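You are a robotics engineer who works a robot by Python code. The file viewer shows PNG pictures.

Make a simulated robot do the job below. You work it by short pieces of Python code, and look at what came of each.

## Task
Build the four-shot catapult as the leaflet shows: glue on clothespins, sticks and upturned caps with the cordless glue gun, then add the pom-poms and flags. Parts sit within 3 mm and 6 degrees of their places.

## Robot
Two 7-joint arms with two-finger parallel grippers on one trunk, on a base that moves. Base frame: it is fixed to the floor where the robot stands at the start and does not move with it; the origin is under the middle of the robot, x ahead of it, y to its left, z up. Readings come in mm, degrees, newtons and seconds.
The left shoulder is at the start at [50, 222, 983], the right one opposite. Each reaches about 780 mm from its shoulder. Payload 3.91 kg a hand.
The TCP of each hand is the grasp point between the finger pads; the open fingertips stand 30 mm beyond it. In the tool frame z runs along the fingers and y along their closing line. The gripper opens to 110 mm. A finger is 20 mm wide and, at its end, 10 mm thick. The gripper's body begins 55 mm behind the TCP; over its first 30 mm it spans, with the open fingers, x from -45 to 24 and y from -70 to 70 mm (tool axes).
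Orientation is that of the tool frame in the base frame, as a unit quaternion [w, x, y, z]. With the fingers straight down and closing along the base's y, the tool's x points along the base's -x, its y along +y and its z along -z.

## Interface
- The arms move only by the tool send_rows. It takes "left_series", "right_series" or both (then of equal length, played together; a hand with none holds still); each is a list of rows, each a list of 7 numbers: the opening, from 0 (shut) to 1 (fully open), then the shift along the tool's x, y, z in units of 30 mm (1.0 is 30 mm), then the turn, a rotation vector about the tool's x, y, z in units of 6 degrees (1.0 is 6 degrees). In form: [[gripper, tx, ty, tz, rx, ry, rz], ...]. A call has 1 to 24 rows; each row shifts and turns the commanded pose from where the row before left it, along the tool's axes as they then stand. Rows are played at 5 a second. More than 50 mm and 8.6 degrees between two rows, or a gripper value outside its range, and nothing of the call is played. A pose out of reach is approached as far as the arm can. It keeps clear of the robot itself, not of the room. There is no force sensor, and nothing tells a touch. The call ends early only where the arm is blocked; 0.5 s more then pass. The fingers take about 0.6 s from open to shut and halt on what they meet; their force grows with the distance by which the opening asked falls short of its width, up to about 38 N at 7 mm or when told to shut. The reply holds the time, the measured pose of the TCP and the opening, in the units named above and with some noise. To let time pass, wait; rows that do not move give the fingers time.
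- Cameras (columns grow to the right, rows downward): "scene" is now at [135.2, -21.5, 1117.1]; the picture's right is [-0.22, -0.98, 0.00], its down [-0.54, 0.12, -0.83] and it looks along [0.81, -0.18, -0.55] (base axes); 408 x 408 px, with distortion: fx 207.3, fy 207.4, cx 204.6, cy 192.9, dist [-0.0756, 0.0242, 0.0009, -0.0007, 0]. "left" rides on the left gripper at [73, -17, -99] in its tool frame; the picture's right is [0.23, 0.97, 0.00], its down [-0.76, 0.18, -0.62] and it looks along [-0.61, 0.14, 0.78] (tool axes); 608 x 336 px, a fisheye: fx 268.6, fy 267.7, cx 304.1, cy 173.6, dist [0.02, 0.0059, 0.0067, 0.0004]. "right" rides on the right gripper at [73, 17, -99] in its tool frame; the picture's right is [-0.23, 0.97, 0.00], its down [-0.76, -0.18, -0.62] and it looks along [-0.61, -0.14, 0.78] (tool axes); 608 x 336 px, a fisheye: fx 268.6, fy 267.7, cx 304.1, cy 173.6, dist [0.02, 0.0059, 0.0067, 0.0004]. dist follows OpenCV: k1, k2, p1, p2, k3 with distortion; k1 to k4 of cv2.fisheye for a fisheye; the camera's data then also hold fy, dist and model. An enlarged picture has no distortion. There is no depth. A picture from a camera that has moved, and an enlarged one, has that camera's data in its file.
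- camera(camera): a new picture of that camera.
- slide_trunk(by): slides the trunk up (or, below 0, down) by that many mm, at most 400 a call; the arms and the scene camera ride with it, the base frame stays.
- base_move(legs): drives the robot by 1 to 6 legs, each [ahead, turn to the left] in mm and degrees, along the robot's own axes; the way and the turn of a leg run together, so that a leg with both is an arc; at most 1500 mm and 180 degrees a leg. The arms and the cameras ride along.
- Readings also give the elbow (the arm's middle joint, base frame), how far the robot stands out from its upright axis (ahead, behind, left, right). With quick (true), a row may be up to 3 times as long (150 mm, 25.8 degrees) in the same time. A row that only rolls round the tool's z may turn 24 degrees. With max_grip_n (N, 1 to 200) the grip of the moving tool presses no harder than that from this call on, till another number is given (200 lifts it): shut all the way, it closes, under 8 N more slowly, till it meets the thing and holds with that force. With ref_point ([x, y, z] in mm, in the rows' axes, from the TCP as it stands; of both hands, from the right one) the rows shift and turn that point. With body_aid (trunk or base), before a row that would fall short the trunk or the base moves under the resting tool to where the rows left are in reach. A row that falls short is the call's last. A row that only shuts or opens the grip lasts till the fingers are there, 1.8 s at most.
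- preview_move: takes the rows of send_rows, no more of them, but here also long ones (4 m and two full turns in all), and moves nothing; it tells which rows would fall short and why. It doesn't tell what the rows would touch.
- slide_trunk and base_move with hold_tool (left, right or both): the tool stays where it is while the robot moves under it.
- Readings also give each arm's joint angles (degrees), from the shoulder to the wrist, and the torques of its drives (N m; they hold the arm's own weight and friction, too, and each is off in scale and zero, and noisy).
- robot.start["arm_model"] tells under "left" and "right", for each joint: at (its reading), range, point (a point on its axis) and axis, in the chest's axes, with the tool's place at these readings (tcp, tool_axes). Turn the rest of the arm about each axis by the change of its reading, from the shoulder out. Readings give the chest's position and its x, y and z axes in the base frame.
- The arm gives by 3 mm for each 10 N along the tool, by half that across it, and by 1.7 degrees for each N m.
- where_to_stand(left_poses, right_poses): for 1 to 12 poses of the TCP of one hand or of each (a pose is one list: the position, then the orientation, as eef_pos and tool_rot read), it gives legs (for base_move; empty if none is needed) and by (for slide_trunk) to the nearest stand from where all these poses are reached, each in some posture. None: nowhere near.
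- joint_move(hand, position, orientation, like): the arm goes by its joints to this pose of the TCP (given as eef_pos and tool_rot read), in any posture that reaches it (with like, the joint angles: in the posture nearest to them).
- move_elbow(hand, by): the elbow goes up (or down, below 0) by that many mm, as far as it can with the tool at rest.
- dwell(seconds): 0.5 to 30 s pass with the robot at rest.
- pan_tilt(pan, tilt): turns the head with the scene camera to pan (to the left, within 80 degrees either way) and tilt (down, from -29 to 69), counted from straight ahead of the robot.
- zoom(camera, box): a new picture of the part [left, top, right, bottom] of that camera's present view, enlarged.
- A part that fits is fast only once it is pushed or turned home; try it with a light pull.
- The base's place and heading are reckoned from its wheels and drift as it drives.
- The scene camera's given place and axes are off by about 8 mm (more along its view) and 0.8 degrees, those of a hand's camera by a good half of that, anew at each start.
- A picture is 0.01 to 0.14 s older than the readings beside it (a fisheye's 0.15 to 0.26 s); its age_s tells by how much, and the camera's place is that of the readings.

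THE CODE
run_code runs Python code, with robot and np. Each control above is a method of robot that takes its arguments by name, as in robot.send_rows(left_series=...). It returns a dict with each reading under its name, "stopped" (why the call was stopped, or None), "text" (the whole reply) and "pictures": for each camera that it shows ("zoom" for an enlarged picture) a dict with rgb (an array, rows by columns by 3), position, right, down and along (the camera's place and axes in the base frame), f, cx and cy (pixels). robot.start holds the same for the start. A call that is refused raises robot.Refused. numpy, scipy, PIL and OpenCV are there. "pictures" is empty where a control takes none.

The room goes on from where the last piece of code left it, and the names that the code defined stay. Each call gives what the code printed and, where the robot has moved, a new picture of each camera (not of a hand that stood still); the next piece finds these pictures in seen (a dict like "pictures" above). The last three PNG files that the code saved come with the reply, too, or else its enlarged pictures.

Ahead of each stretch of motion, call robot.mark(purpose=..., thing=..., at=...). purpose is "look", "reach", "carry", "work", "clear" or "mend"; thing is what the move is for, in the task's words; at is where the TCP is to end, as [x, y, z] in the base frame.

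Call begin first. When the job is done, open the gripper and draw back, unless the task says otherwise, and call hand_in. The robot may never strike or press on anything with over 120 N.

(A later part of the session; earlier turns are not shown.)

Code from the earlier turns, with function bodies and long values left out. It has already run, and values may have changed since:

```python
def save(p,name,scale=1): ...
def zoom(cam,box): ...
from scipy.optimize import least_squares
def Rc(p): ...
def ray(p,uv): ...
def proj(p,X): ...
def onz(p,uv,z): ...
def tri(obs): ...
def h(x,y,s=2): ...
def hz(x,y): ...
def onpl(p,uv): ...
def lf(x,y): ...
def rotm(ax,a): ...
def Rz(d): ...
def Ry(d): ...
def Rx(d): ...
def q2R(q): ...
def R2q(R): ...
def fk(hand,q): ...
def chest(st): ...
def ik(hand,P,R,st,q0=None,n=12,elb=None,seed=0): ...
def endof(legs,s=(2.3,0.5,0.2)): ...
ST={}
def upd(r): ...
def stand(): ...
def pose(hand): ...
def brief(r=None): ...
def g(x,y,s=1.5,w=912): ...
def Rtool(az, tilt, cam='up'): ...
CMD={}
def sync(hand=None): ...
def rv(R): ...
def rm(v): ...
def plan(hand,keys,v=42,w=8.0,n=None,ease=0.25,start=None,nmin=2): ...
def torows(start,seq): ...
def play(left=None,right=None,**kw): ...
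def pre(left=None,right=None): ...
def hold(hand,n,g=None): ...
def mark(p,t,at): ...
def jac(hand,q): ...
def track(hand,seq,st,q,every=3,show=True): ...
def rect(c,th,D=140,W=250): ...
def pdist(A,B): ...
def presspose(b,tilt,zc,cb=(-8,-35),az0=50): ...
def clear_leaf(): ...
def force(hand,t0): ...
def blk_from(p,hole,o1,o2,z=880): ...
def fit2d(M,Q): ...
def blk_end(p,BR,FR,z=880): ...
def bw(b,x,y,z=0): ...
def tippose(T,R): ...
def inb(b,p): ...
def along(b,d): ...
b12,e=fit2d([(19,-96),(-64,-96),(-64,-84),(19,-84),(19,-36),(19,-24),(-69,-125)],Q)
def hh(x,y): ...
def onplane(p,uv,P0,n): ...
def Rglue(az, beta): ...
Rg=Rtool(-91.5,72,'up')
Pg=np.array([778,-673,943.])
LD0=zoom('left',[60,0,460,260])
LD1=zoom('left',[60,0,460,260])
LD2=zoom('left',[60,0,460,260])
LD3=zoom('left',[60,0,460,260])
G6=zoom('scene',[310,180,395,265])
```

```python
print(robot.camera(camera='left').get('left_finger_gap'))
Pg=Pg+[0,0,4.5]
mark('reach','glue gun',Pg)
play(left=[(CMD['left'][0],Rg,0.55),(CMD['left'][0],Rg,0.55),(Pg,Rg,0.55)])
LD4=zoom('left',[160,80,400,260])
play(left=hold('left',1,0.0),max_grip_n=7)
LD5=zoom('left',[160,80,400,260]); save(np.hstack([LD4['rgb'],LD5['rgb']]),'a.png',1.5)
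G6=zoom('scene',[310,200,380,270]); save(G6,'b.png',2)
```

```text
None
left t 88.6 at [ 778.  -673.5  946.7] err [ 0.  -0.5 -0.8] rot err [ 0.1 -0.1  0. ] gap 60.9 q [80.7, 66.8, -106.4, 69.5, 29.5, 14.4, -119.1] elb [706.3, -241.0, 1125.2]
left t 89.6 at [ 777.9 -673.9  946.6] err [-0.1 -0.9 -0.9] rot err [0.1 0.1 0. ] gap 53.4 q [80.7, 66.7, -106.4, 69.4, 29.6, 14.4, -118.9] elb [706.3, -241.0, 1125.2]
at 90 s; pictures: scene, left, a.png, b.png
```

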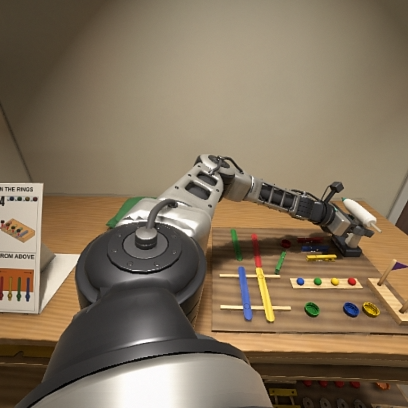

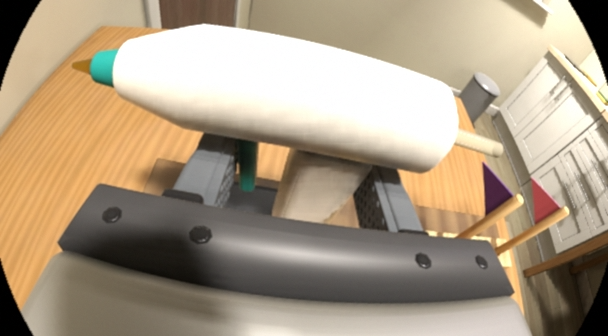

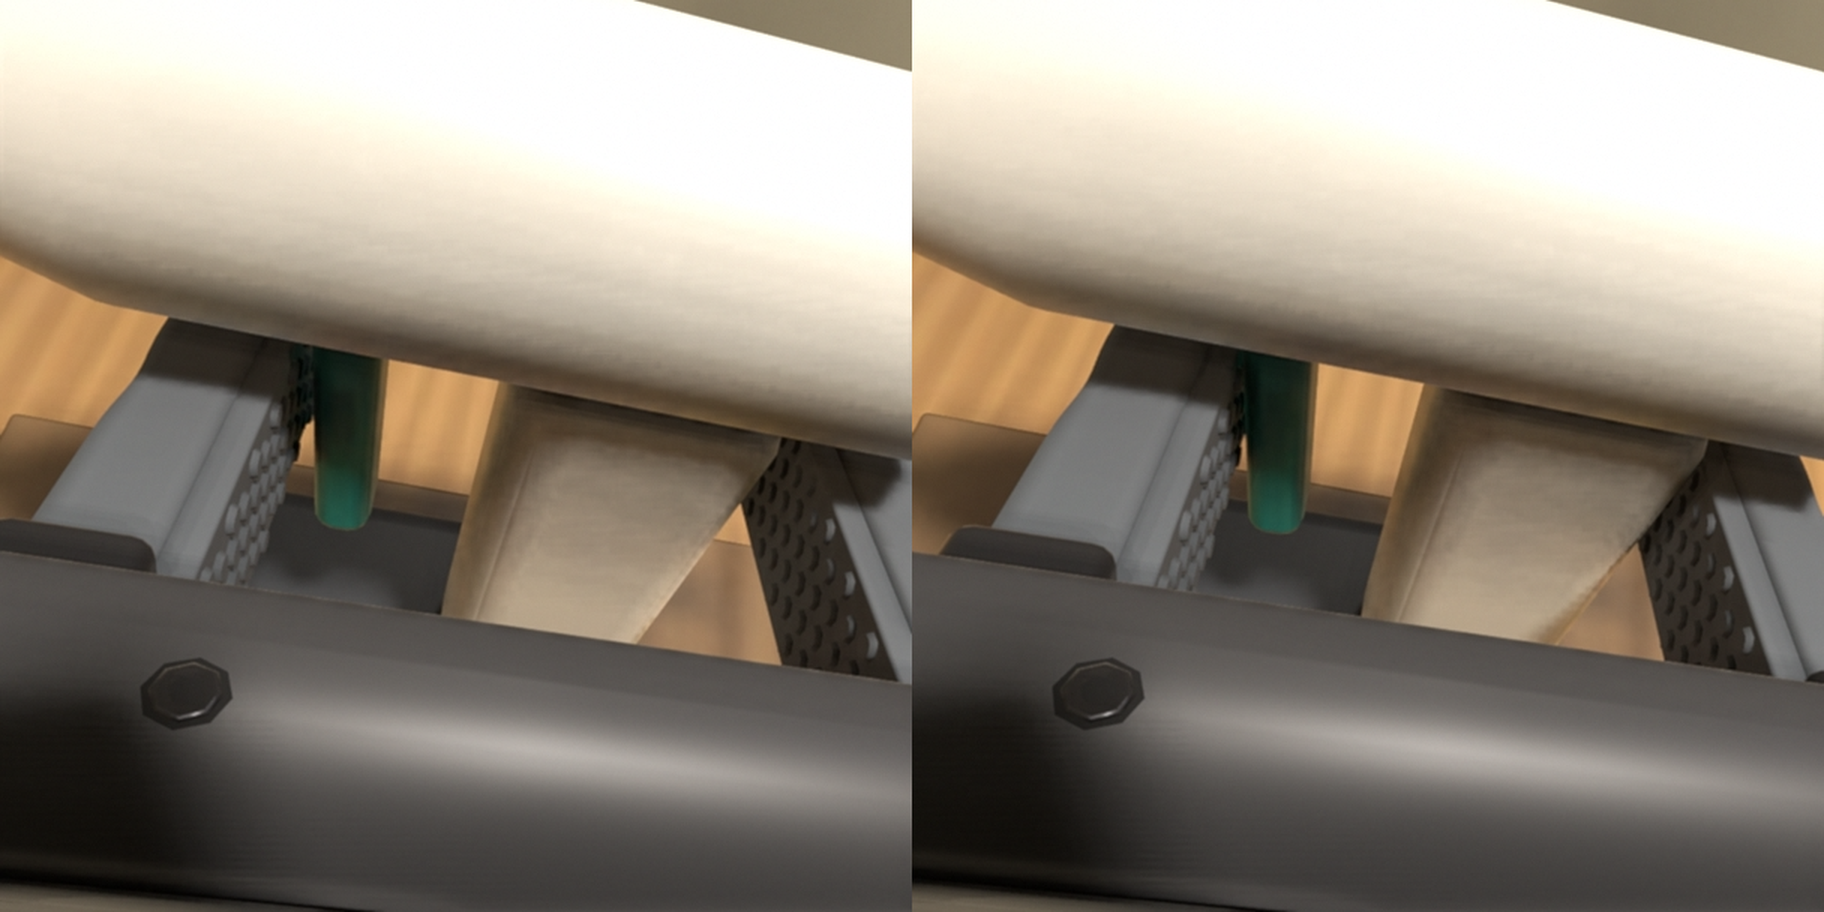

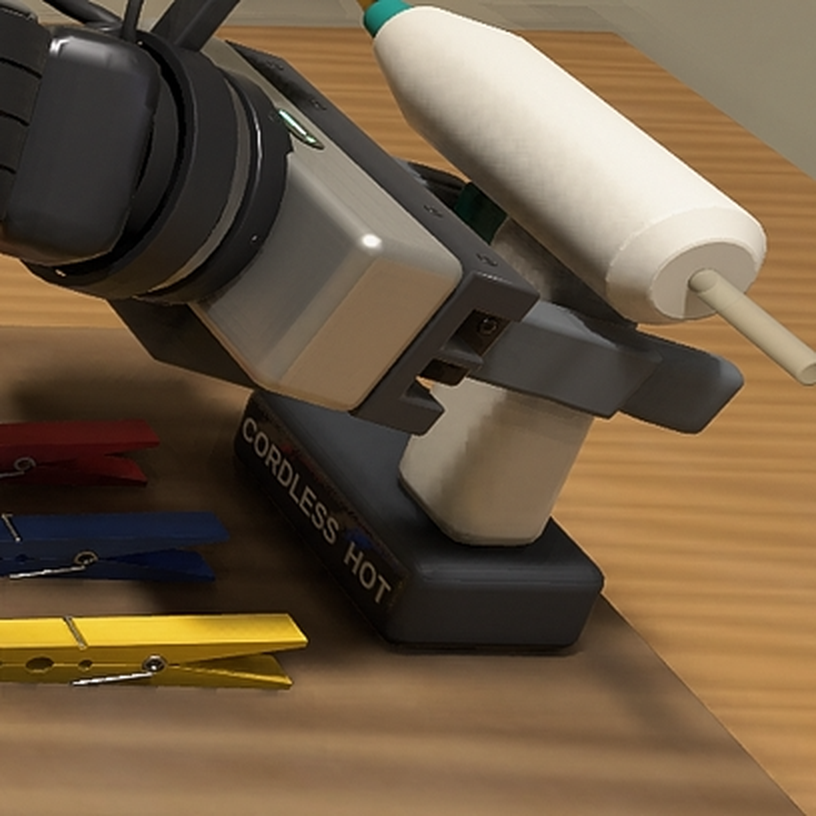

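```python
GUN_HOME=dict(P=pose('left')[0],R=pose('left')[1],stand=stand(),pic=seen['left'])
T0=np.array(ST['left_joint torques'])
mark('carry','glue gun',Pg+[0,30,90])
play(left=plan('left',[(Pg+[0,2,25],),(Pg+[0,25,75],)],v=20))
print(force('left',T0))
LD6=zoom('left',[160,80,400,260]); save(np.hstack([LD5['rgb'],LD6['rgb']]),'a.png',1.2)
G7=zoom('scene',[300,170,400,270]); save(G7,'b.png',2)
```

```text
left t 91.8 at [ 777.  -650.  1021.7] err [-1.  -2.  -0.8] rot err [ 0.2 -0.  -0.1] gap 53.4 q [110.1, 73.5, -129.9, 80.9, 12.9, 11.3, -97.6] elb [711.8, -203.8, 1172.3]
[-4.  27.6  5.8]
at 92 s; pictures: scene, left, a.png, b.png
```

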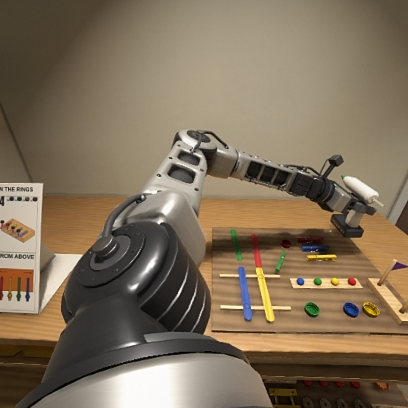

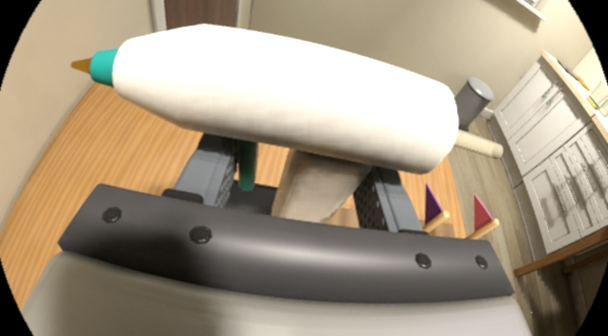

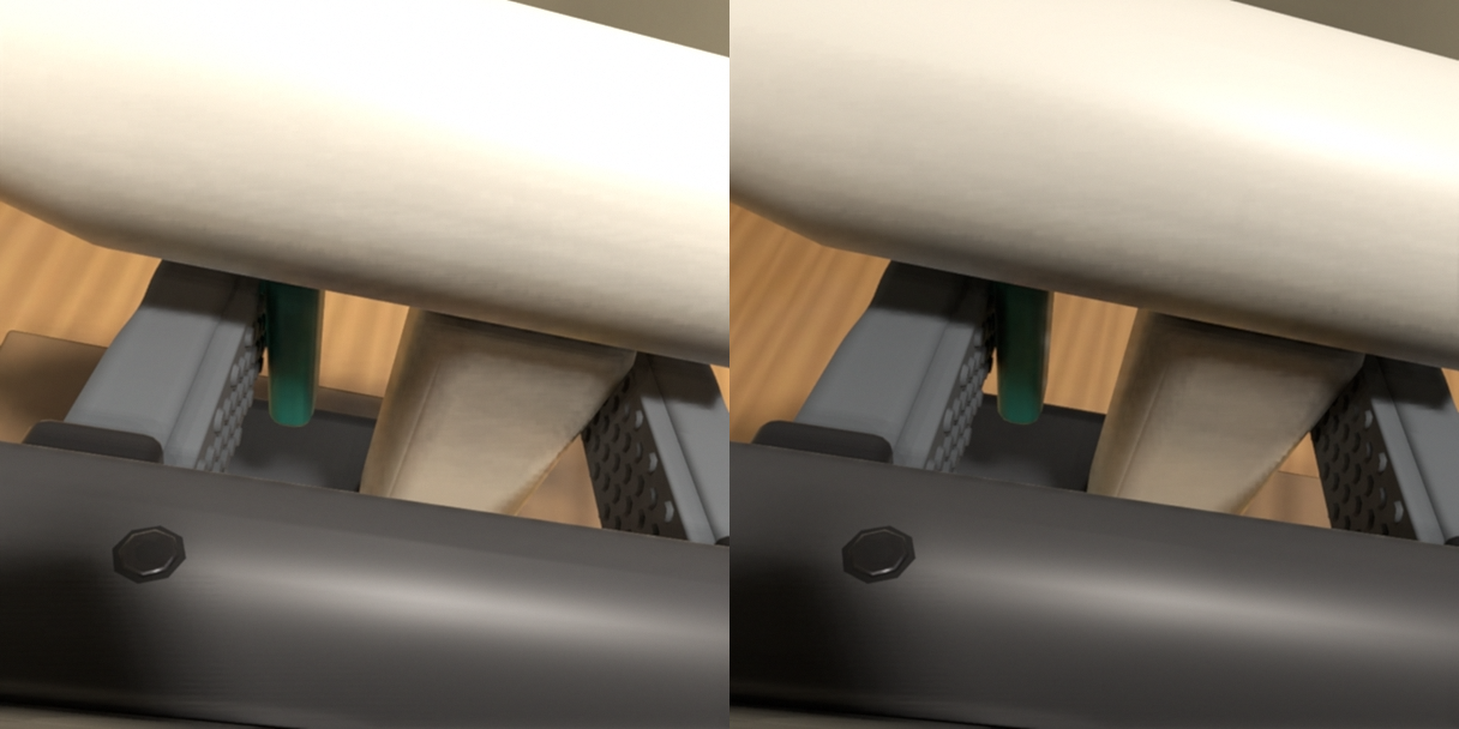

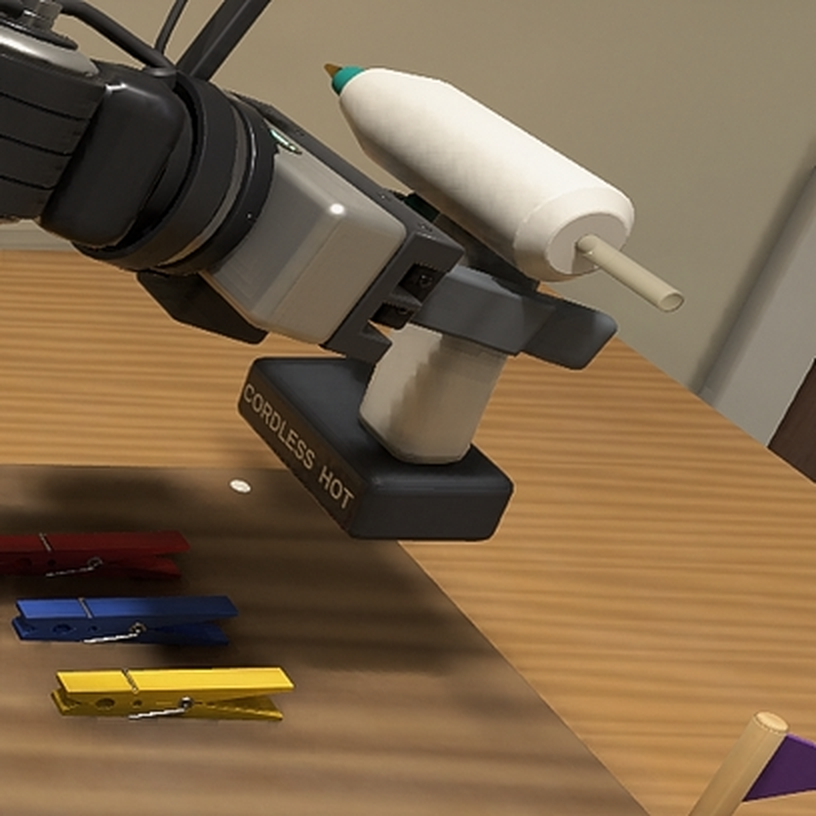

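```python
st=stand(); HW=30; dH=HW-st[2]; base=np.array([st[0],st[1],0])
def turned(P,R,d): return Rz(d)@(np.array(P,float)-base)+base,Rz(d)@R
NZ=GUN_HOME['R'].T@(np.array([876,-677,986.5])-GUN_HOME['P']); print('nozzle in tool',NZ)
Ps,Rs_=np.array([610,20,1050.]),Rtool(-25,72,'up')
Pt,Rt=turned(Ps,Rs_,-dH); print(Pt)
sq=plan('left',[([700,-600,1075],Rtool(-98,72,'up')),([500,-640,1075],Rtool(-115,72,'up')),(Pt,Rt)],v=35,w=5)
q,_=track('left',sq,st,ST['left_joint angles'],4); pre(left=sq)
sw=(st[0],st[1],HW,st[3])
for az in (-15,-35):
    Rgl=Rglue(az,22); print(az)
    s2=plan('left',[(bw(b12,-22,90,930)-Rgl@NZ,Rgl),(bw(b12,-22,90,884)-Rgl@NZ,Rgl),(bw(b12,-22,-90,884)-Rgl@NZ,Rgl),(bw(b12,-100,-90,915)-Rgl@NZ,Rgl),(bw(b12,-100,90,915)-Rgl@NZ,Rgl)],start=(Ps,Rs_,0))
    track('left',s2,sw,q,4)
```

```text
nozzle in tool [ 38.3 -98.1 -11.9]
[ 270.5 -646.9 1050. ]
[ 697.9 -600.  1075. ] [ 125   88 -129  104  -65   15  -27] 0.0 [ 710.8 -133.6 1155. ]
[ 558.1 -630.7 1075. ] [ 106   77 -111  115 -103   12   14] 0.0 [ 713.8 -190.1 1167.5]
[ 414.1 -644.  1070.4] [  84   61  -88  121 -134   22   42] 0.0 [ 698.9 -273.4 1136.5]
[ 281.3 -646.9 1051.8] [  70   40  -75  119 -142   34   41] 0.0 [ 641.4 -358.5 1072.4]
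[ 270.5 -646.9 1050. ] [  68   37  -74  118 -142   36   39] 0.0 [ 633.2 -363.8 1062.3]
left 17 rows: every row is in reach
-15
[ 661.4    4.9 1049.1] [  59   24  -63  108 -143   42   47] 0.0 [ 279.4  245.7 1016.7]
[ 713.1  -10.2 1044.1] [  55   11  -56   95 -147   46   64] 0.0 [316.4 190.7 991.7]
[ 744.2  -19.3 1033. ] [  55    3  -54   86 -151   47   86] 0.0 [336.7 158.2 989. ]
[ 753.2  -21.9 1003.1] [  54    2  -55   82 -154   45  110] 0.0 [338.8 149.  984.9]
[ 715.6 -120.8  970.5] [  52   -3  -70   87 -164   50  133] 31.8 [344.8 122.1 976.4]
[ 608.9 -156.9  995.6] [  74    3  -95  113 -164   68  169] 39.6 [ 371.8  169.7 1067.7]
[ 621.6  -57.2 1001.5] [  60   19  -77  116 -164   58  146] 13.4 [ 298.8  225.6 1010.7]
[ 684.7   15.2 1001.5] [  57   20  -66  101 -153   45  125] 0.0 [ 289.8  228.5 1003.8]
-35
[ 659.    -0.3 1048.8] [  64   25  -66  106 -134   40   45] 0.0 [ 283.3  254.5 1037.1]
[ 706.3  -19.8 1042.3] [  64   15  -63   92 -126   41   58] 0.0 [ 320.9  216.5 1029.4]
[ 730.9  -30.  1027.7] [  63    9  -61   82 -118   40   72] 0.0 [ 336.4  193.3 1023.3]
[731.9 -38.5 970.5] [  57    8  -63   78 -115   34   78] 0.0 [328.4 182.4 999. ]
[ 659.  -185.8  970.5] [  46   -3  -67   95 -154   46  108] 0.0 [324.9 112.4 949.5]
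[ 581.2 -127.1 1001.5] [  41   11  -62  119 -151   56  109] 0.0 [273.6 167.7 934.3]
[ 652.1   -6.4 1001.5] [  51   22  -57  102 -121   42   87] 0.0 [268.4 229.  983. ]
[ 665.6    5.8 1001.5] [  53   22  -57   98 -116   41   83] 0.0 [273.9 230.9 990.3]
at 92 s; pictures: scene
```

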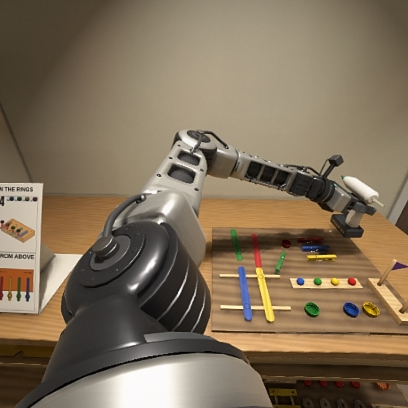

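```python
Ps,Rs_=np.array([600,20,1060.]),Rtool(-30,72,'up')
Pt,Rt=turned(Ps,Rs_,-dH)
mark('carry','glue gun',Ps)
sq=plan('left',[([720,-615,1085],Rtool(-97,72,'up')),([500,-630,1085],Rtool(-115,72,'up')),(Pt,Rt)],v=38,w=5)
play(left=sq)
if ST['left_finger_gap']>50 and not ST['stopped']:
    upd(robot.base_move(legs=[[0,dH]])); sync(); brief()
    upd(robot.pan_tilt(pan=-38,tilt=40))
```

```text
left t 95.9 at [ 271.8 -634.9 1058.7] err [-1.4  2.4 -1.3] rot err [ 0.1 -0.3 -0.2] gap 53.4 q [88.2, 40.9, -94.9, 118.4, -144.0, 21.8, 53.2] elb [650.1, -364.3, 1142.5]
t 100.9 stopped None base [193.2, -185.1, 32.5] chest [188.6, -185.0, 1152.0]
left [ 590.7   34.7 1057.9] z [0.839, -0.444, -0.316] x [0.277, -0.151, 0.949] gap 53.5 q [88.1, 41.1, -94.9, 118.4, -143.9, 21.7, 53.0] elbow [215.3, 308.1, 1144.1]
right [ 643.7 -285.7 1337.5] z [0.0, 0.0, -1.0] x [-0.842, -0.539, -0.0] gap 110.2 q [-4.1, 141.8, 32.5, 78.3, -38.1, 115.1, -161.5] elbow [474.9, -476.3, 1390.5]
at 103 s; pictures: scene, right, left
```

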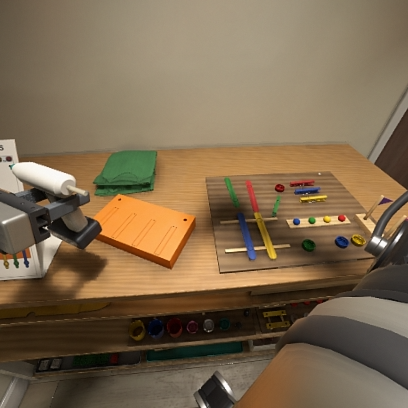

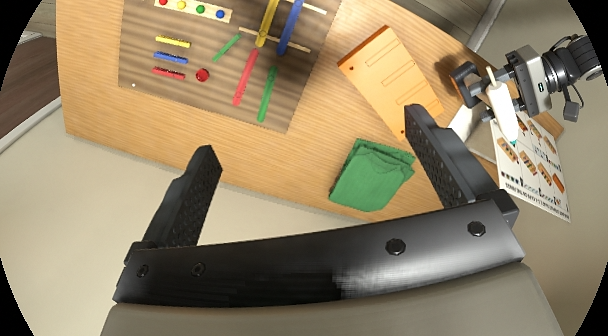

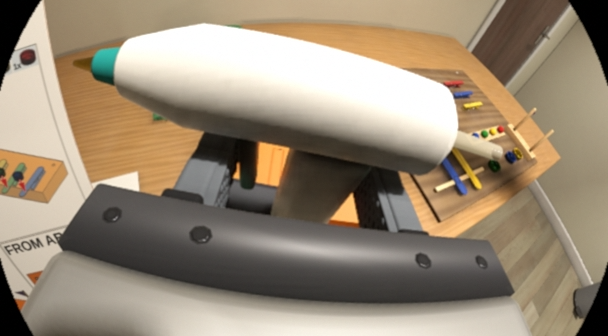

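```python
def shot(cam,center=None,half=None,box=None):
    """enlarged picture around a world point, with the mount's frame attached"""
    base=robot.camera(camera=cam)['pictures'][cam]
    if box is None:
        u=proj(base,center); H_,W_=base['rgb'].shape[:2]
        box=[max(0,u[0]-half),max(0,u[1]-half),min(W_,u[0]+half),min(H_,u[1]+half)]
    p=dict(zoom(cam,[int(round(b)) for b in box])); p['cam']=cam; p['Rb']=Rc(base); p['t']=ST['time']
    if cam!='scene': p['tool']=pose(cam)
    return p
s_blk=shot('scene',box=[85,180,200,295]); r_blk=shot('right',box=[330,15,450,135])
s_stk=shot('scene',box=[200,170,300,270]); r_stk=shot('right',box=[205,0,345,135])
s_pin=shot('scene',box=[262,165,340,243]); r_pin=shot('right',box=[125,0,245,110])
s_cap=shot('scene',box=[290,185,385,280])
save(s_blk,'a.png',3); save(r_blk,'b.png',2)
print({k:v for k,v in r_blk.items() if k not in('rgb',)}); print({k:v for k,v in s_blk.items() if k not in('rgb',)})
```

```text
{'position': array([ 571.7, -309.7, 1434.8]), 'right': array([-0.3,  0.9, -0. ]), 'down': array([0.7, 0.3, 0.6]), 'along': array([ 0.6,  0.2, -0.8]), 'f': 1014.3, 'cx': -92.0, 'cy': 755.5, 'age_s': 0.211, 'cam': 'right', 'Rb': array([[-0.3,  0.7,  0.6],
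       [ 0.9,  0.3,  0.2],
       [-0. ,  0.6, -0.8]]), 't': 103.2, 'tool': (array([ 643.7, -285.4, 1337.6]), array([[-0.8, -0.5,  0. ],
       [-0.5,  0.8,  0. ],
       [-0. ,  0. , -1. ]]))}
{'position': array([ 315.3, -172.1, 1275.5]), 'right': array([-0.1, -1. ,  0. ]), 'down': array([-0.6,  0.1, -0.8]), 'along': array([ 0.8, -0.1, -0.6]), 'f': 708.8, 'cx': 423.6, 'cy': 45.9, 'age_s': 0.072, 'cam': 'scene', 'Rb': array([[-0.1, -0.6,  0.8],
       [-1. ,  0.1, -0.1],
       [ 0. , -0.8, -0.6]]), 't': 103.2}
at 103 s; pictures: a.png, b.png
```

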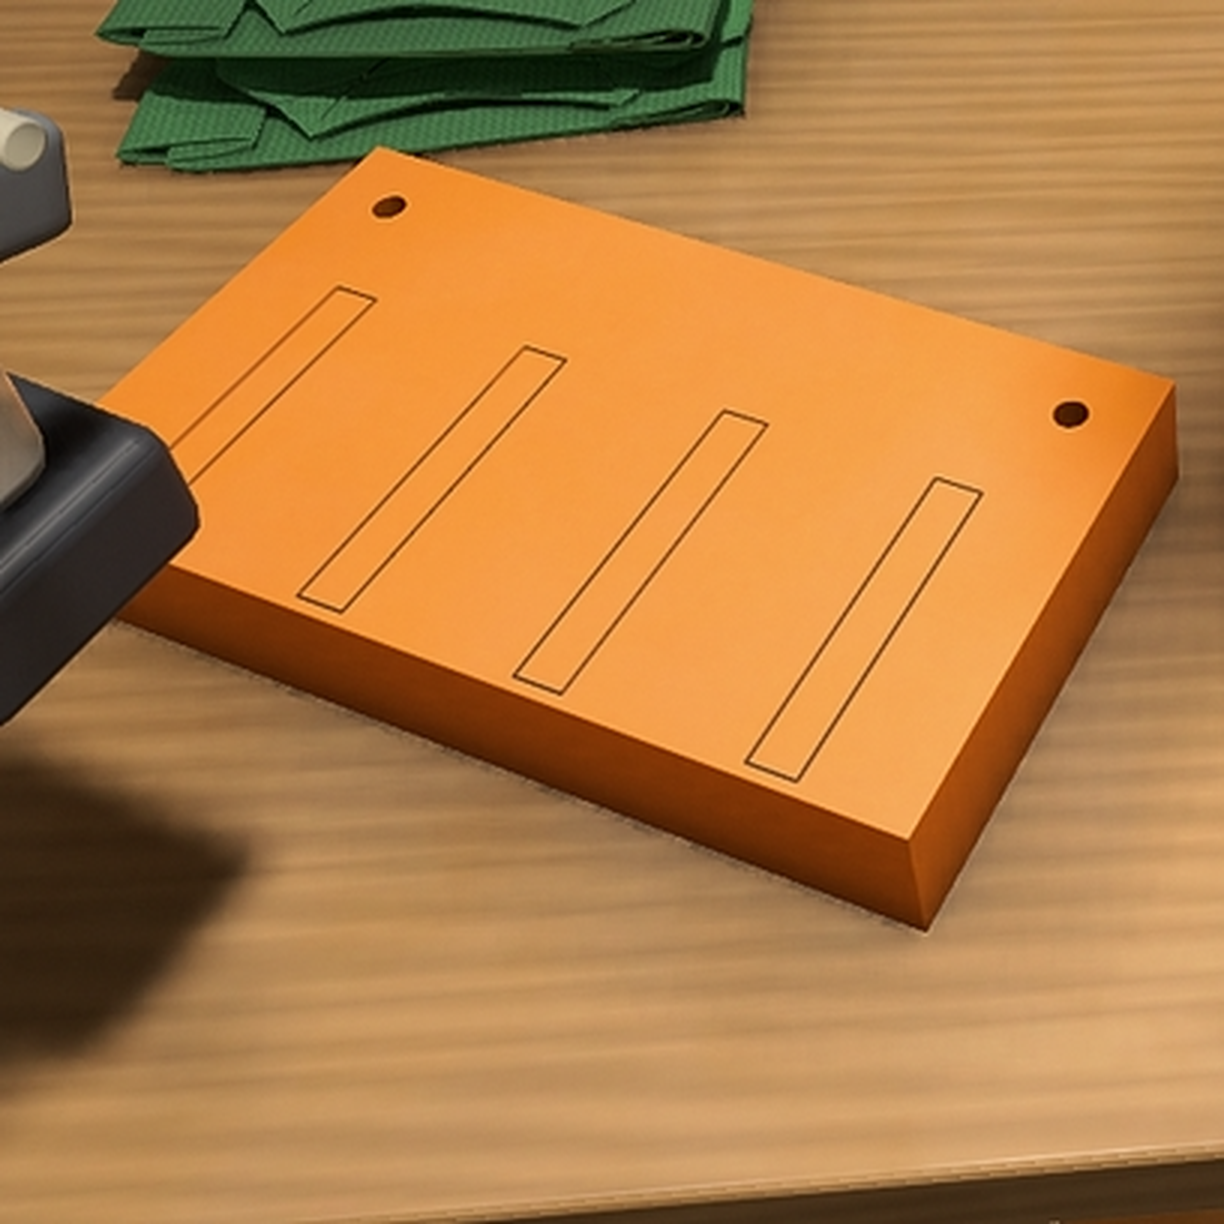

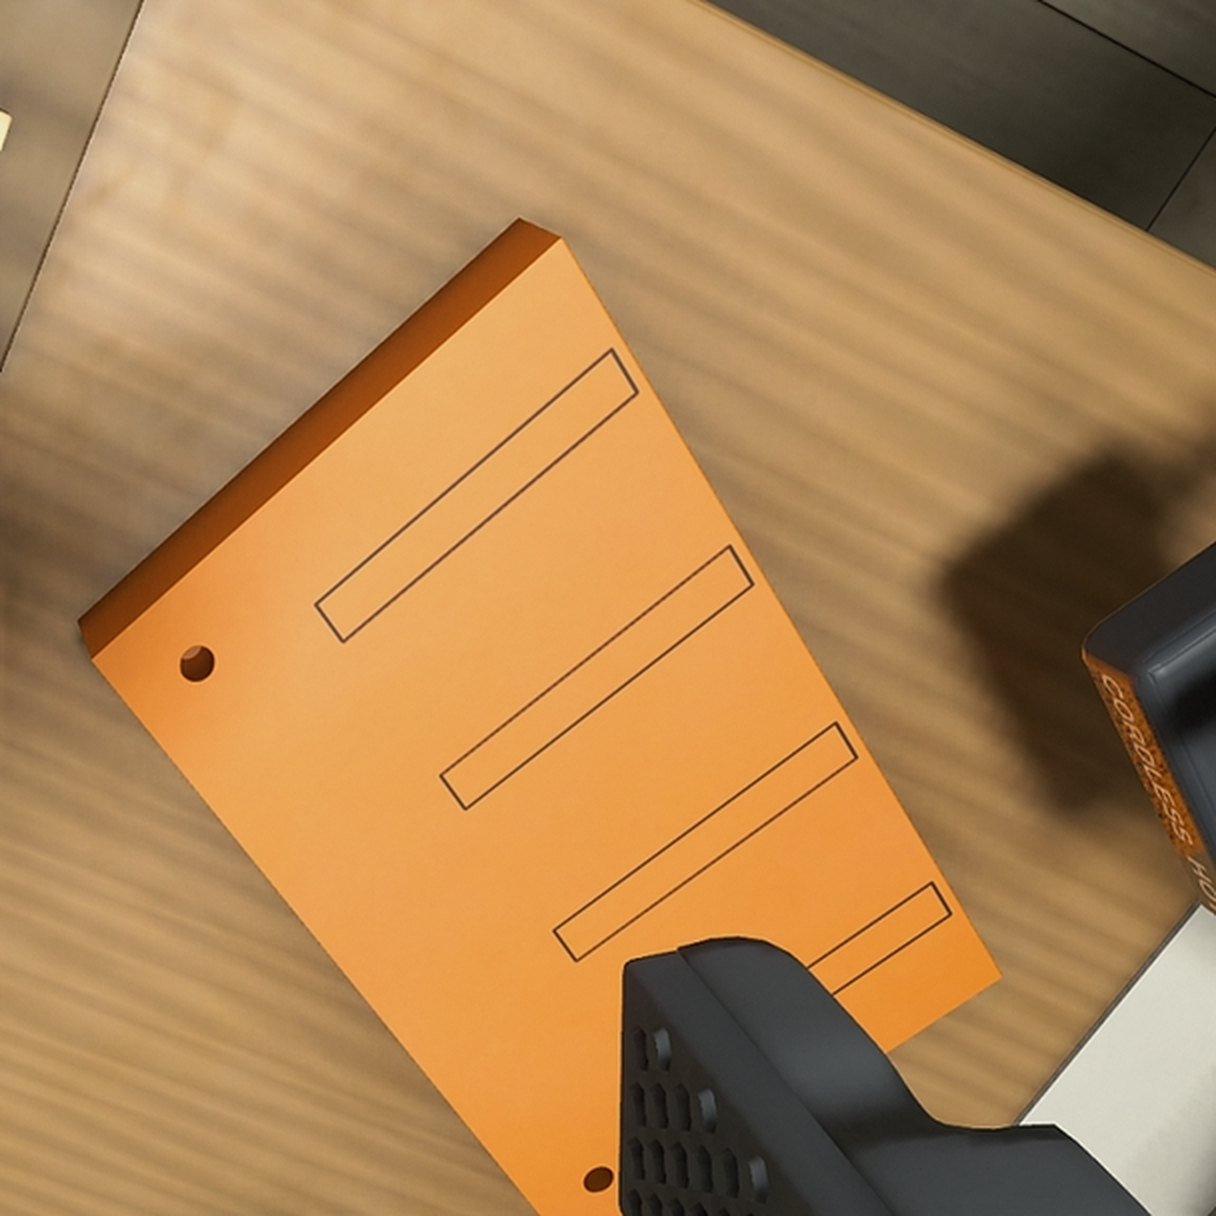

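```python
# block features: name -> function of dims d=(D,W,xn,xt,w,hx,hy,H)
def bfeat(n,d):
    D,W,xn,xt,w,hx,hy,H=d
    if n[0]=='o':
        y={'b':-90,'g':-30,'y':30,'r':90}[n[1]]+(w/2 if n[3]=='L' else -w/2); return [xn if n[2]=='N' else xt,y,0]
    if n[0]=='h': return [hx,hy if n[1]=='L' else -hy,0]
    return [D/2 if n[1]=='B' else -D/2,W/2 if n[2]=='L' else -W/2,0 if n[0]=='c' else -H]
def H3(d): return {k:h(*v,3) for k,v in d.items()}
def H2(d): return {k:h(*v,2) for k,v in d.items()}
ob_s=H3(dict(orNL=(338,287),orNR=(377,299),oyNL=(526,347),oyNR=(567,359),oyTL=(298,596),oyTR=(342,612),ogNL=(724,410),ogNR=(768,424),ogTL=(514,677),ogTR=(561,694),obNL=(935,478),obNR=(983,493),obTL=(746,763),obTR=(797,782),hL=(389,207),hR=(1071,414),cBL=(379,147),cBR=(1174,382),cFR=(909,839),dFR=(928,932)))
ob_r=H2(dict(obNR=(315,605),obNL=(343,642),obTR=(612,349),obTL=(638,392),ogNR=(441,776),ogNL=(465,809),ogTR=(731,546),ogTL=(754,584),oyNR=(554,932),oyNL=(577,961),oyTR=(837,723),oyTL=(857,757),orTR=(934,882),orTL=(951,914),hR=(197,664),hL=(598,1179),cFR=(562,238),cFL=(1002,974),cBR=(90,658),dFR=(520,218)))
def bworld(b,M,z=880): return np.array(M,float)@Rz(b[2]).T+[b[0],b[1],z]
def fres(x):
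    d=x[:8]; out=[]
    for p,ob,y in ((s_blk,ob_s,x[8:14]),(r_blk,ob_r,x[14:20])):
        M=np.array([bfeat(k,d) for k in ob]); X=M@(rm(y[3:]/1000)@Rz(-28.5)).T+y[:3]
        out.append((proj(p,X)-np.array(list(ob.values()))).ravel())
    return np.concatenate(out)
so=least_squares(fres,np.r_[138,250,19,-64,12.4,49,105,35,693,-62,880,0,0,0,693,-62,880,0,0,0.]); np.set_printoptions(precision=2)
print(so.x[:8],'\n',so.x[8:14],'\n',so.x[14:],np.sqrt((so.fun**2).mean()))
save(r_stk,'a.png',2); save(r_pin,'b.png',2); save(np.hstack([s_pin['rgb'],s_stk['rgb']]),'c.png',2)
```

```text
[139.11 249.57  18.77 -66.66  12.51  49.95 104.98  37.44] 
 [685.66 -40.23 879.78   1.08  -7.07  27.06] 
 [692.89 -46.5  877.61  -0.61   5.75  13.17] 0.3168126866881865
at 103 s; pictures: a.png, b.png, c.png
```

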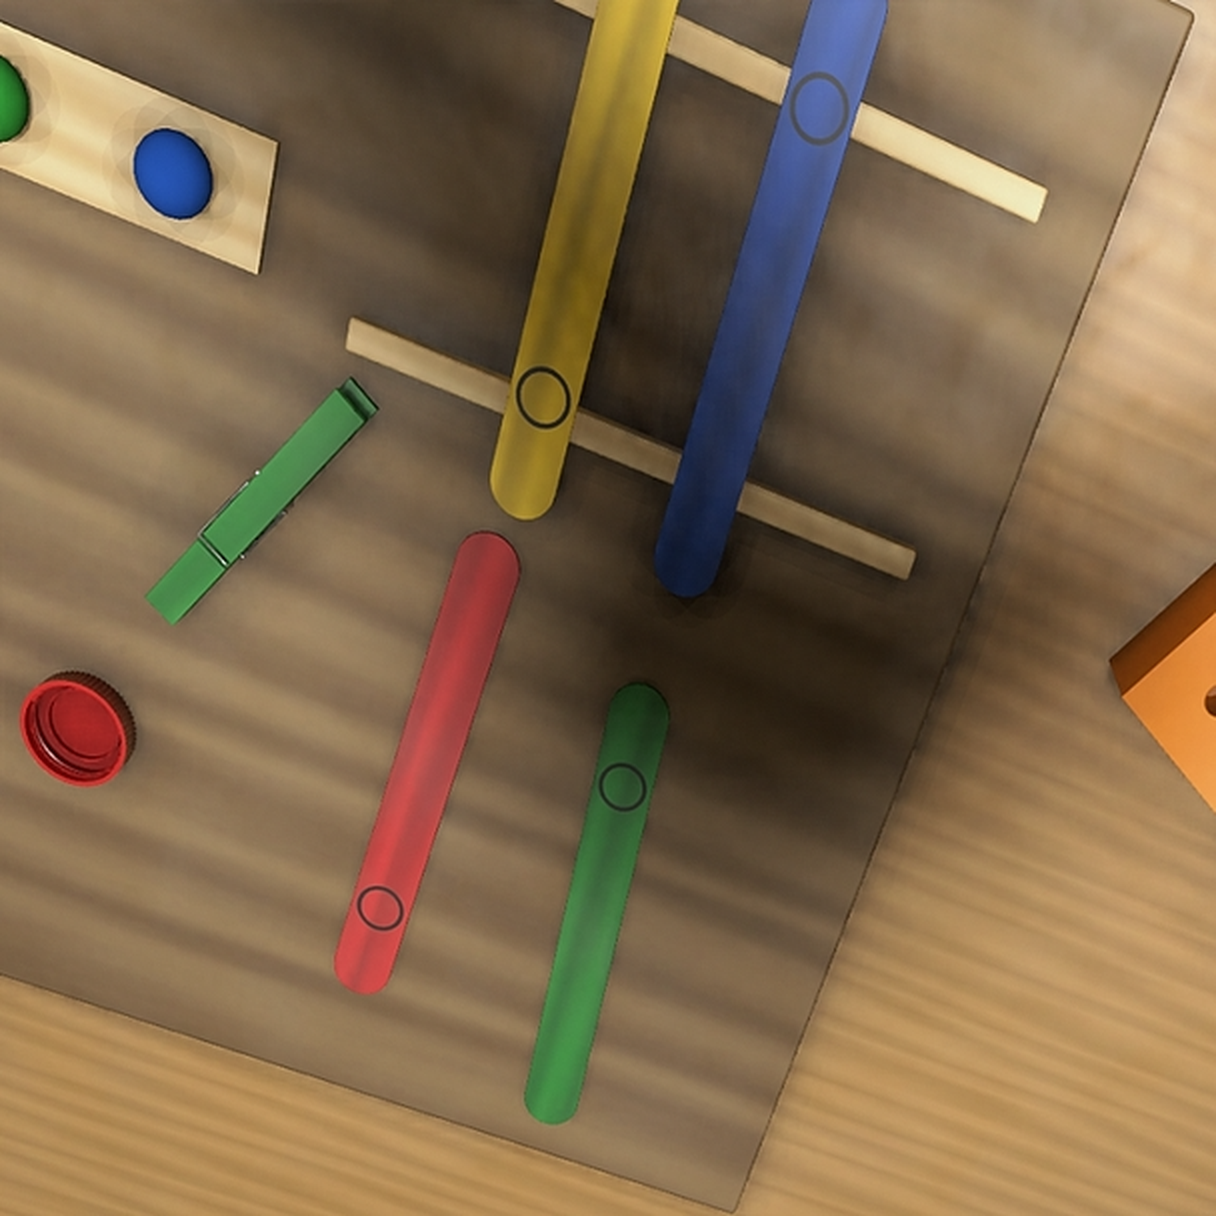

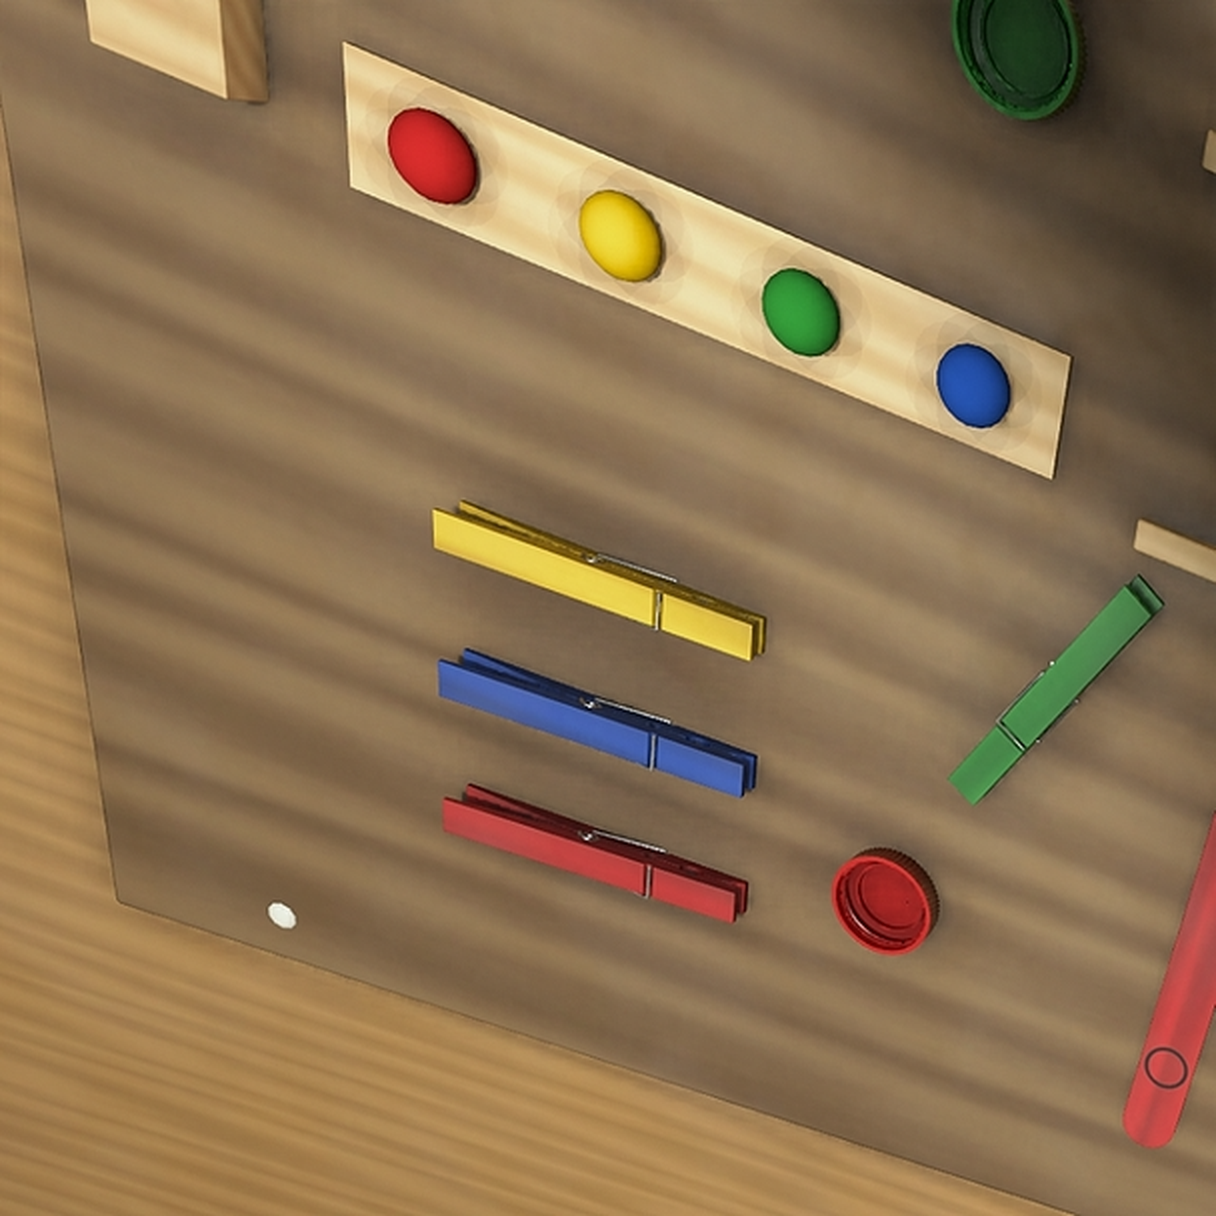

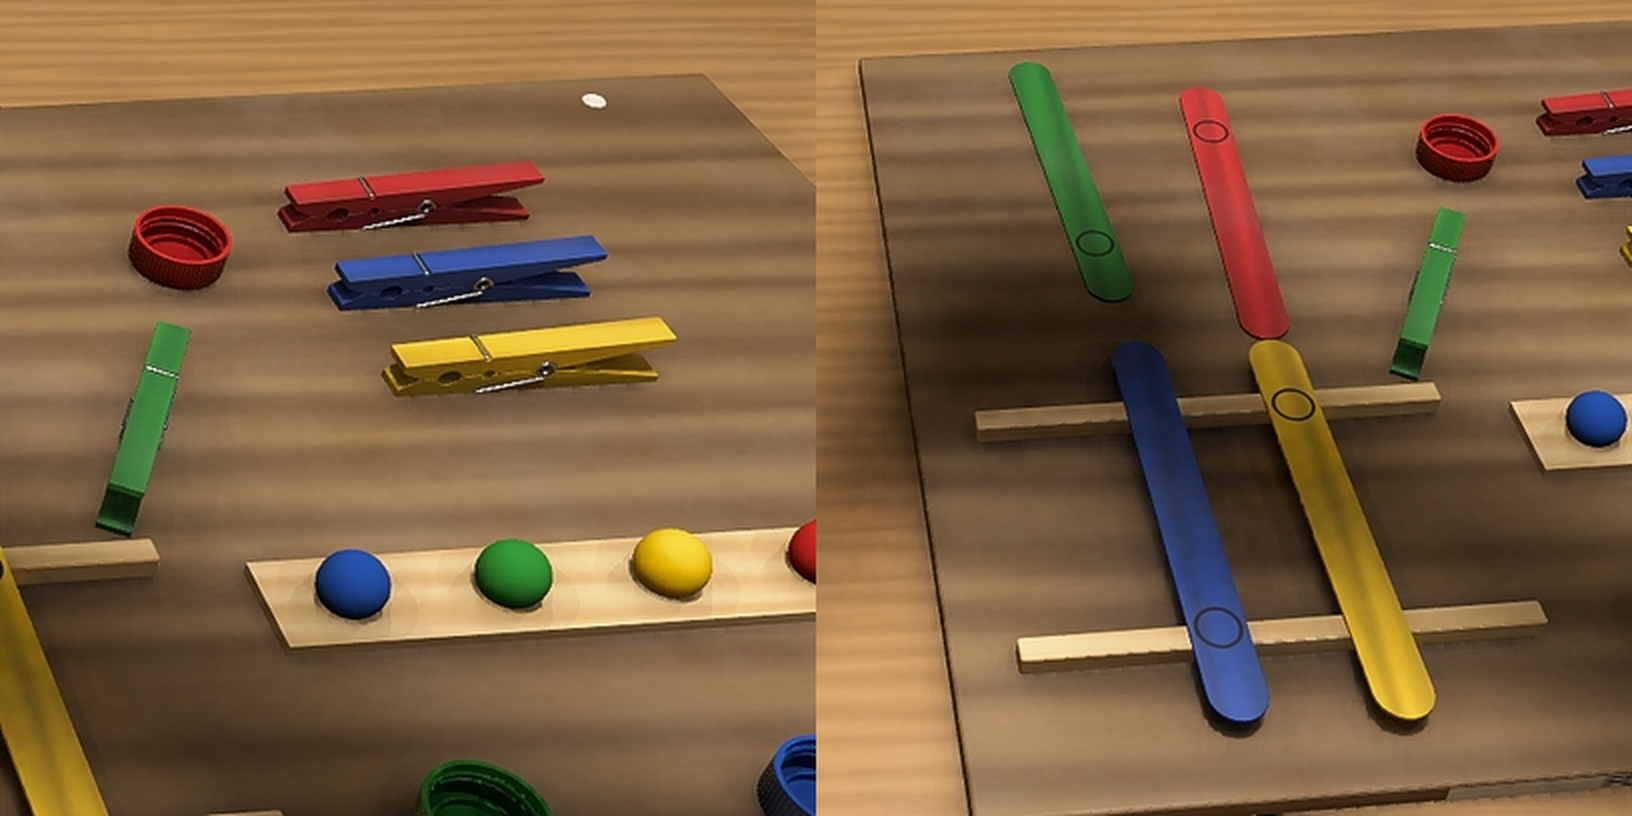

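```python
BD=np.array([139.5,250,18.8,-66.7,12.5,50,105,37.5])
CAL={'scene':np.zeros(6),'right':np.zeros(6),'left':np.zeros(6)}
def cor(p,cal=None):
    d=(CAL if cal is None else cal)[p['cam']]; R=Rc(p); R2=R@rm(d[3:]/1000)
    o=dict(p); o['position']=np.array(p['position'])+R@d[:3]; o['right'],o['down'],o['along']=R2.T; return o
def Hs(d,s=2): return {k:h(v[0]-816 if v[0]>=816 else v[0],v[1],s) for k,v in d.items()}
VIEWS=[(s_blk,ob_s),(r_blk,ob_r),
 (r_pin,H2(dict(drop=(282,914),ringr=(1166,1068),stripBL=(1052,478),stripFL=(1072,357),pyTn=(433,509),pyTf=(434,549),pyNn=(753,625),pyNf=(751,660),pbTn=(439,659),pbTf=(440,696),pbNn=(744,765),pbNf=(743,798),prTn=(443,797),prTf=(445,830),prNn=(735,892),prNf=(733,922),boardBR=(118,902),pomb=(973,386),pomg=(801,312),pomy=(621,236),pomr=(433,156)))),
 (r_stk,H2(dict(ringg=(622,787),ringr=(381,908),ringy=(543,397),ringb=(819,108),stripBL=(258,274),stripFL=(278,142),pgNr=(145,598),pgNl=(173,625),pgTr=(337,390),pgTl=(364,421),boardBL=(735,1212)))),
 (s_pin,Hs(dict(drop=(594,100),stripBL=(246,564),stripFL=(289,647),pyTn=(676,337),pyTf=(661,318),pyNn=(402,364),pyNf=(391,345),pbTn=(607,254),pbTf=(594,236),pbNn=(344,281),pbNf=(335,263),prTn=(544,177),prTf=(532,162),prNn=(293,201),prNf=(285,185),pgNr=(191,328),pgNl=(158,322),pgTr=(145,489),pgTl=(108,483),boardBR=(704,74),pomb=(353,583),pomg=(514,573),pomy=(673,563)))),
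 (s_stk,Hs(dict(ringg=(1094,243),ringr=(1210,131),ringy=(1293,404),ringb=(1219,627),boardBL=(862,60))))]
TIPS=[]   # (pic,uv,tool point): fingertip corners
def isblk(k): return k[0] in 'ohcd' and k not in('drop',) and k[:3]!='cap'
PT={}; BLK=np.array([692,-46,-27.6,880.])
def bundle(verbose=True):
    global BLK
    cnt={}
    for p,ob in VIEWS:
        for k in ob:
            if not isblk(k): cnt.setdefault(k,[]).append((p,ob[k]))
    names=[k for k,v in cnt.items() if len({(p['cam'],tuple(np.round(np.array(p['position'])/15))) for p,_ in v})>1]
    for k in names:
        if k not in PT: PT[k]=tri([(cor(p),u) for p,u in cnt[k]])[0]
    grp={}
    for p,_ in VIEWS: grp.setdefault((p['cam'],p['t']),len(grp))
    def unpack(x): return {'scene':x[:6],'right':x[6:12],'left':x[12:18]},x[18:22],x[22:22+3*len(names)].reshape(-1,3),x[22+3*len(names):].reshape(-1,6)
    def f(x,rep=False):
        cal,b,X,nz=unpack(x); out=[]
        for p,ob in VIEWS:
            ks=[k for k in ob if isblk(k) or k in names]
            if not ks: continue
            W=np.array([bworld(b,bfeat(k,BD),b[3]) if isblk(k) else X[names.index(k)] for k in ks])
            c2={p['cam']:cal[p['cam']]+nz[grp[(p['cam'],p['t'])]]}
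            e=(proj(cor(p,c2),W).reshape(-1,2)-np.array([ob[k] for k in ks]))
            if rep: print(p['cam'],p['t'],len(ks),'rms px %.2f'%np.sqrt((e**2).mean()),[k for k,v in zip(ks,e) if np.abs(v).max()>2.5],nz[grp[(p['cam'],p['t'])]])
            out.append(e.ravel()/0.8)
        for p,uv,t in TIPS:
            P,R=toolof(p); e=proj(cor(p,cal),P+R@t)-uv
            if rep: print('tip',t,e)
            out.append(e/(p['f']/150*0.5))
        out+=[cal['scene']/[6,6,8,12,12,12],cal['right']/[3.5,3.5,4,8,8,8],cal['left']/[3.5,3.5,4,8,8,8],(nz/[.4,.4,.4,1.5,1.5,1.5]).ravel(),[(b[3]-880)/1.0]]
        return np.concatenate(out)
    x0=np.r_[CAL['scene'],CAL['right'],CAL['left'],BLK,np.array([PT[k] for k in names]).ravel(),np.zeros(6*len(grp))]
    so=least_squares(f,x0,loss='soft_l1',f_scale=2.0,max_nfev=25)
    cal,b,X,nz=unpack(so.x); CAL.update({k:v.copy() for k,v in cal.items()}); BLK=b.copy(); PT.update({k:v.copy() for k,v in zip(names,X)})
    if verbose:
        f(so.x,True); sd=np.sqrt(np.diag(np.linalg.pinv(so.jac.T@so.jac)))
        print('scene',cal['scene'],'\nright',cal['right'],'+-',sd[6:12],'\nblock',BLK,'+-',sd[18:22])
MOUNT={}
for hd in ('left','right'):
    p=robot.start['pictures'][hd]; Rt=q2R(robot.start[hd+'_tool_rot'])
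    print(hd,Rt.T@(np.array(p['position'])-robot.start[hd+'_eef_pos']),'\n',np.round(Rt.T@Rc(p),4).tolist())
    MOUNT[hd]=(Rt.T@(np.array(p['position'])-robot.start[hd+'_eef_pos']),Rt.T@Rc(p))
print(r_blk['tool'][1].T@(r_blk['position']-r_blk['tool'][0]),np.round(r_blk['tool'][1].T@Rc(r_blk),4).tolist())
def toolof(p):
    t,Rm=MOUNT[p['cam']]; R=Rc(p)@Rm.T; return np.array(p['position'])-R@t,R
bundle()
for k,v in PT.items(): print(k,v)
```

```text
left [ 73.  -15.  -99.4] 
 [[0.2257, -0.7619, -0.607], [0.9742, 0.1773, 0.1398], [0.0011, -0.6229, 0.7823]]
right [ 72.77  16.55 -99.  ] 
 [[-0.228, -0.7611, -0.6071], [0.9736, -0.1792, -0.1411], [-0.0014, -0.6233, 0.782]]
[ 73.74  18.36 -97.2 ] [[-0.2299, -0.761, -0.6066], [0.9733, -0.1796, -0.1436], [0.0003, -0.6233, 0.7819]]
scene 103.2 20 rms px 0.22 [] [ 0.01 -0.02  0.01 -0.08  0.12  0.09]
right 103.2 20 rms px 0.44 [] [ 0.01  0.01 -0.03 -0.02  0.06 -0.16]
right 103.2 20 rms px 0.39 [] [ 0.01  0.01 -0.03 -0.02  0.06 -0.16]
right 103.2 11 rms px 0.22 [] [ 0.01  0.01 -0.03 -0.02  0.06 -0.16]
scene 103.2 23 rms px 0.52 [] [ 0.01 -0.02  0.01 -0.08  0.12  0.09]
scene 103.2 5 rms px 0.34 [] [ 0.01 -0.02  0.01 -0.08  0.12  0.09]
scene [ 1.28 -5.18  2.62 -5.15  8.39  5.78] 
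right [ 1.    0.55 -3.51 -0.54  1.71 -4.63] +- [3.13 2.8  2.5  3.61 4.91 5.7 ] 
block [690.36 -45.9  -27.51 879.74] +- [4.13 3.6  0.4  0.98]
drop [ 884.38 -657.55  851.76]
ringr [ 838.29 -377.77  853.02]
stripBL [ 679.49 -439.41  853.96]
stripFL [ 649.52 -438.51  854.41]
pyTn [ 741.35 -596.09  868.93]
pyTf [ 751.91 -597.49  867.39]
pyNn [ 742.75 -512.73  864.38]
pyNf [ 752.51 -513.56  863.42]
pbTn [ 780.79 -596.58  869.12]
pbTf [ 791.37 -597.78  868.03]
pbNn [ 783.28 -513.97  862.92]
pbNf [ 793.05 -514.55  862.44]
prTn [ 820.62 -597.33  869.49]
prTf [ 831.02 -598.41  868.07]
prNn [ 822.29 -514.28  864.66]
prNf [ 832.37 -515.24  863.71]
boardBR [ 899.   -708.73  849.73]
pomb [ 664.1  -461.14  860.75]
pomg [ 662.93 -505.94  860.9 ]
pomy [ 662.15 -550.99  860.64]
ringg [ 776.11 -315.41  852.44]
ringy [ 680.75 -361.98  860.85]
ringb [ 596.99 -312.78  860.69]
pgNr [ 766.43 -455.94  863.46]
pgNl [ 771.52 -447.88  862.17]
pgTr [ 695.44 -412.58  870.18]
pgTl [ 700.83 -404.83  867.8 ]
boardBL [ 907.41 -239.45  850.13]
at 103 s; pictures: none, as the robot has not moved
```

```python
MOUNT['left']=(np.array([73,-17,-99.]),MOUNT['left'][1]); MOUNT['right']=(np.array([73,17,-99.]),MOUNT['right'][1])
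def fkw(hand):
    p,R,_,_=fk(hand,np.array(ST[hand+'_joint angles'])); C=np.array(ST['chest axes']).T
    return C@p+np.array(ST['chest position']),C@R
for i in range(4):
    upd(robot.dwell(seconds=0.5))
    for hd in ('right','left'):
        p=robot.camera(camera=hd)['pictures'][hd]; p['cam']=hd
        print(hd,ST['time'],'read',pose(hd)[0],'cam->tcp',toolof(p)[0],'fk',fkw(hd)[0],'cam',p['position'])
    print(ST['chest position'],robot.camera(camera='scene')['pictures']['scene']['position'])
```

```text
right 103.7 read [ 643.7 -285.4 1337.6] cam->tcp [ 642.46 -284.95 1335.81] fk [ 642.62 -285.33 1337.15] cam [ 571.7 -309.7 1434.8]
left 103.7 read [ 590.6   34.9 1057.9] cam->tcp [ 590.72   36.3  1057.95] fk [ 590.71   36.26 1057.38] cam [ 535.9   84.3 1158.5]
[188.6, -184.8, 1152.0] [ 315.3 -172.1 1275.5]
right 104.2 read [ 643.7 -285.4 1337.6] cam->tcp [ 642.46 -284.93 1335.81] fk [ 642.62 -285.33 1337.15] cam [ 571.7 -309.7 1434.8]
left 104.2 read [ 590.6   34.9 1057.9] cam->tcp [ 590.72   36.3  1057.95] fk [ 590.71   36.26 1057.38] cam [ 535.9   84.3 1158.5]
[188.6, -184.8, 1152.0] [ 315.3 -172.1 1275.5]
right 104.7 read [ 643.7 -285.4 1337.6] cam->tcp [ 642.46 -284.93 1335.81] fk [ 642.62 -285.33 1337.15] cam [ 571.7 -309.7 1434.8]
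left 104.7 read [ 590.6   34.9 1057.9] cam->tcp [ 590.72   36.3  1057.95] fk [ 590.71   36.26 1057.38] cam [ 535.9   84.3 1158.5]
[188.6, -184.8, 1152.0] [ 315.3 -172.1 1275.5]
right 105.2 read [ 643.7 -285.4 1337.6] cam->tcp [ 642.46 -284.95 1335.81] fk [ 642.62 -285.33 1337.15] cam [ 571.7 -309.7 1434.8]
left 105.2 read [ 590.6   34.9 1057.9] cam->tcp [ 590.72   36.3  1057.95] fk [ 590.71   36.26 1057.38] cam [ 535.9   84.3 1158.5]
[188.6, -184.8, 1152.0] [ 315.3 -172.1 1275.5]
at 105 s; pictures: scene
```

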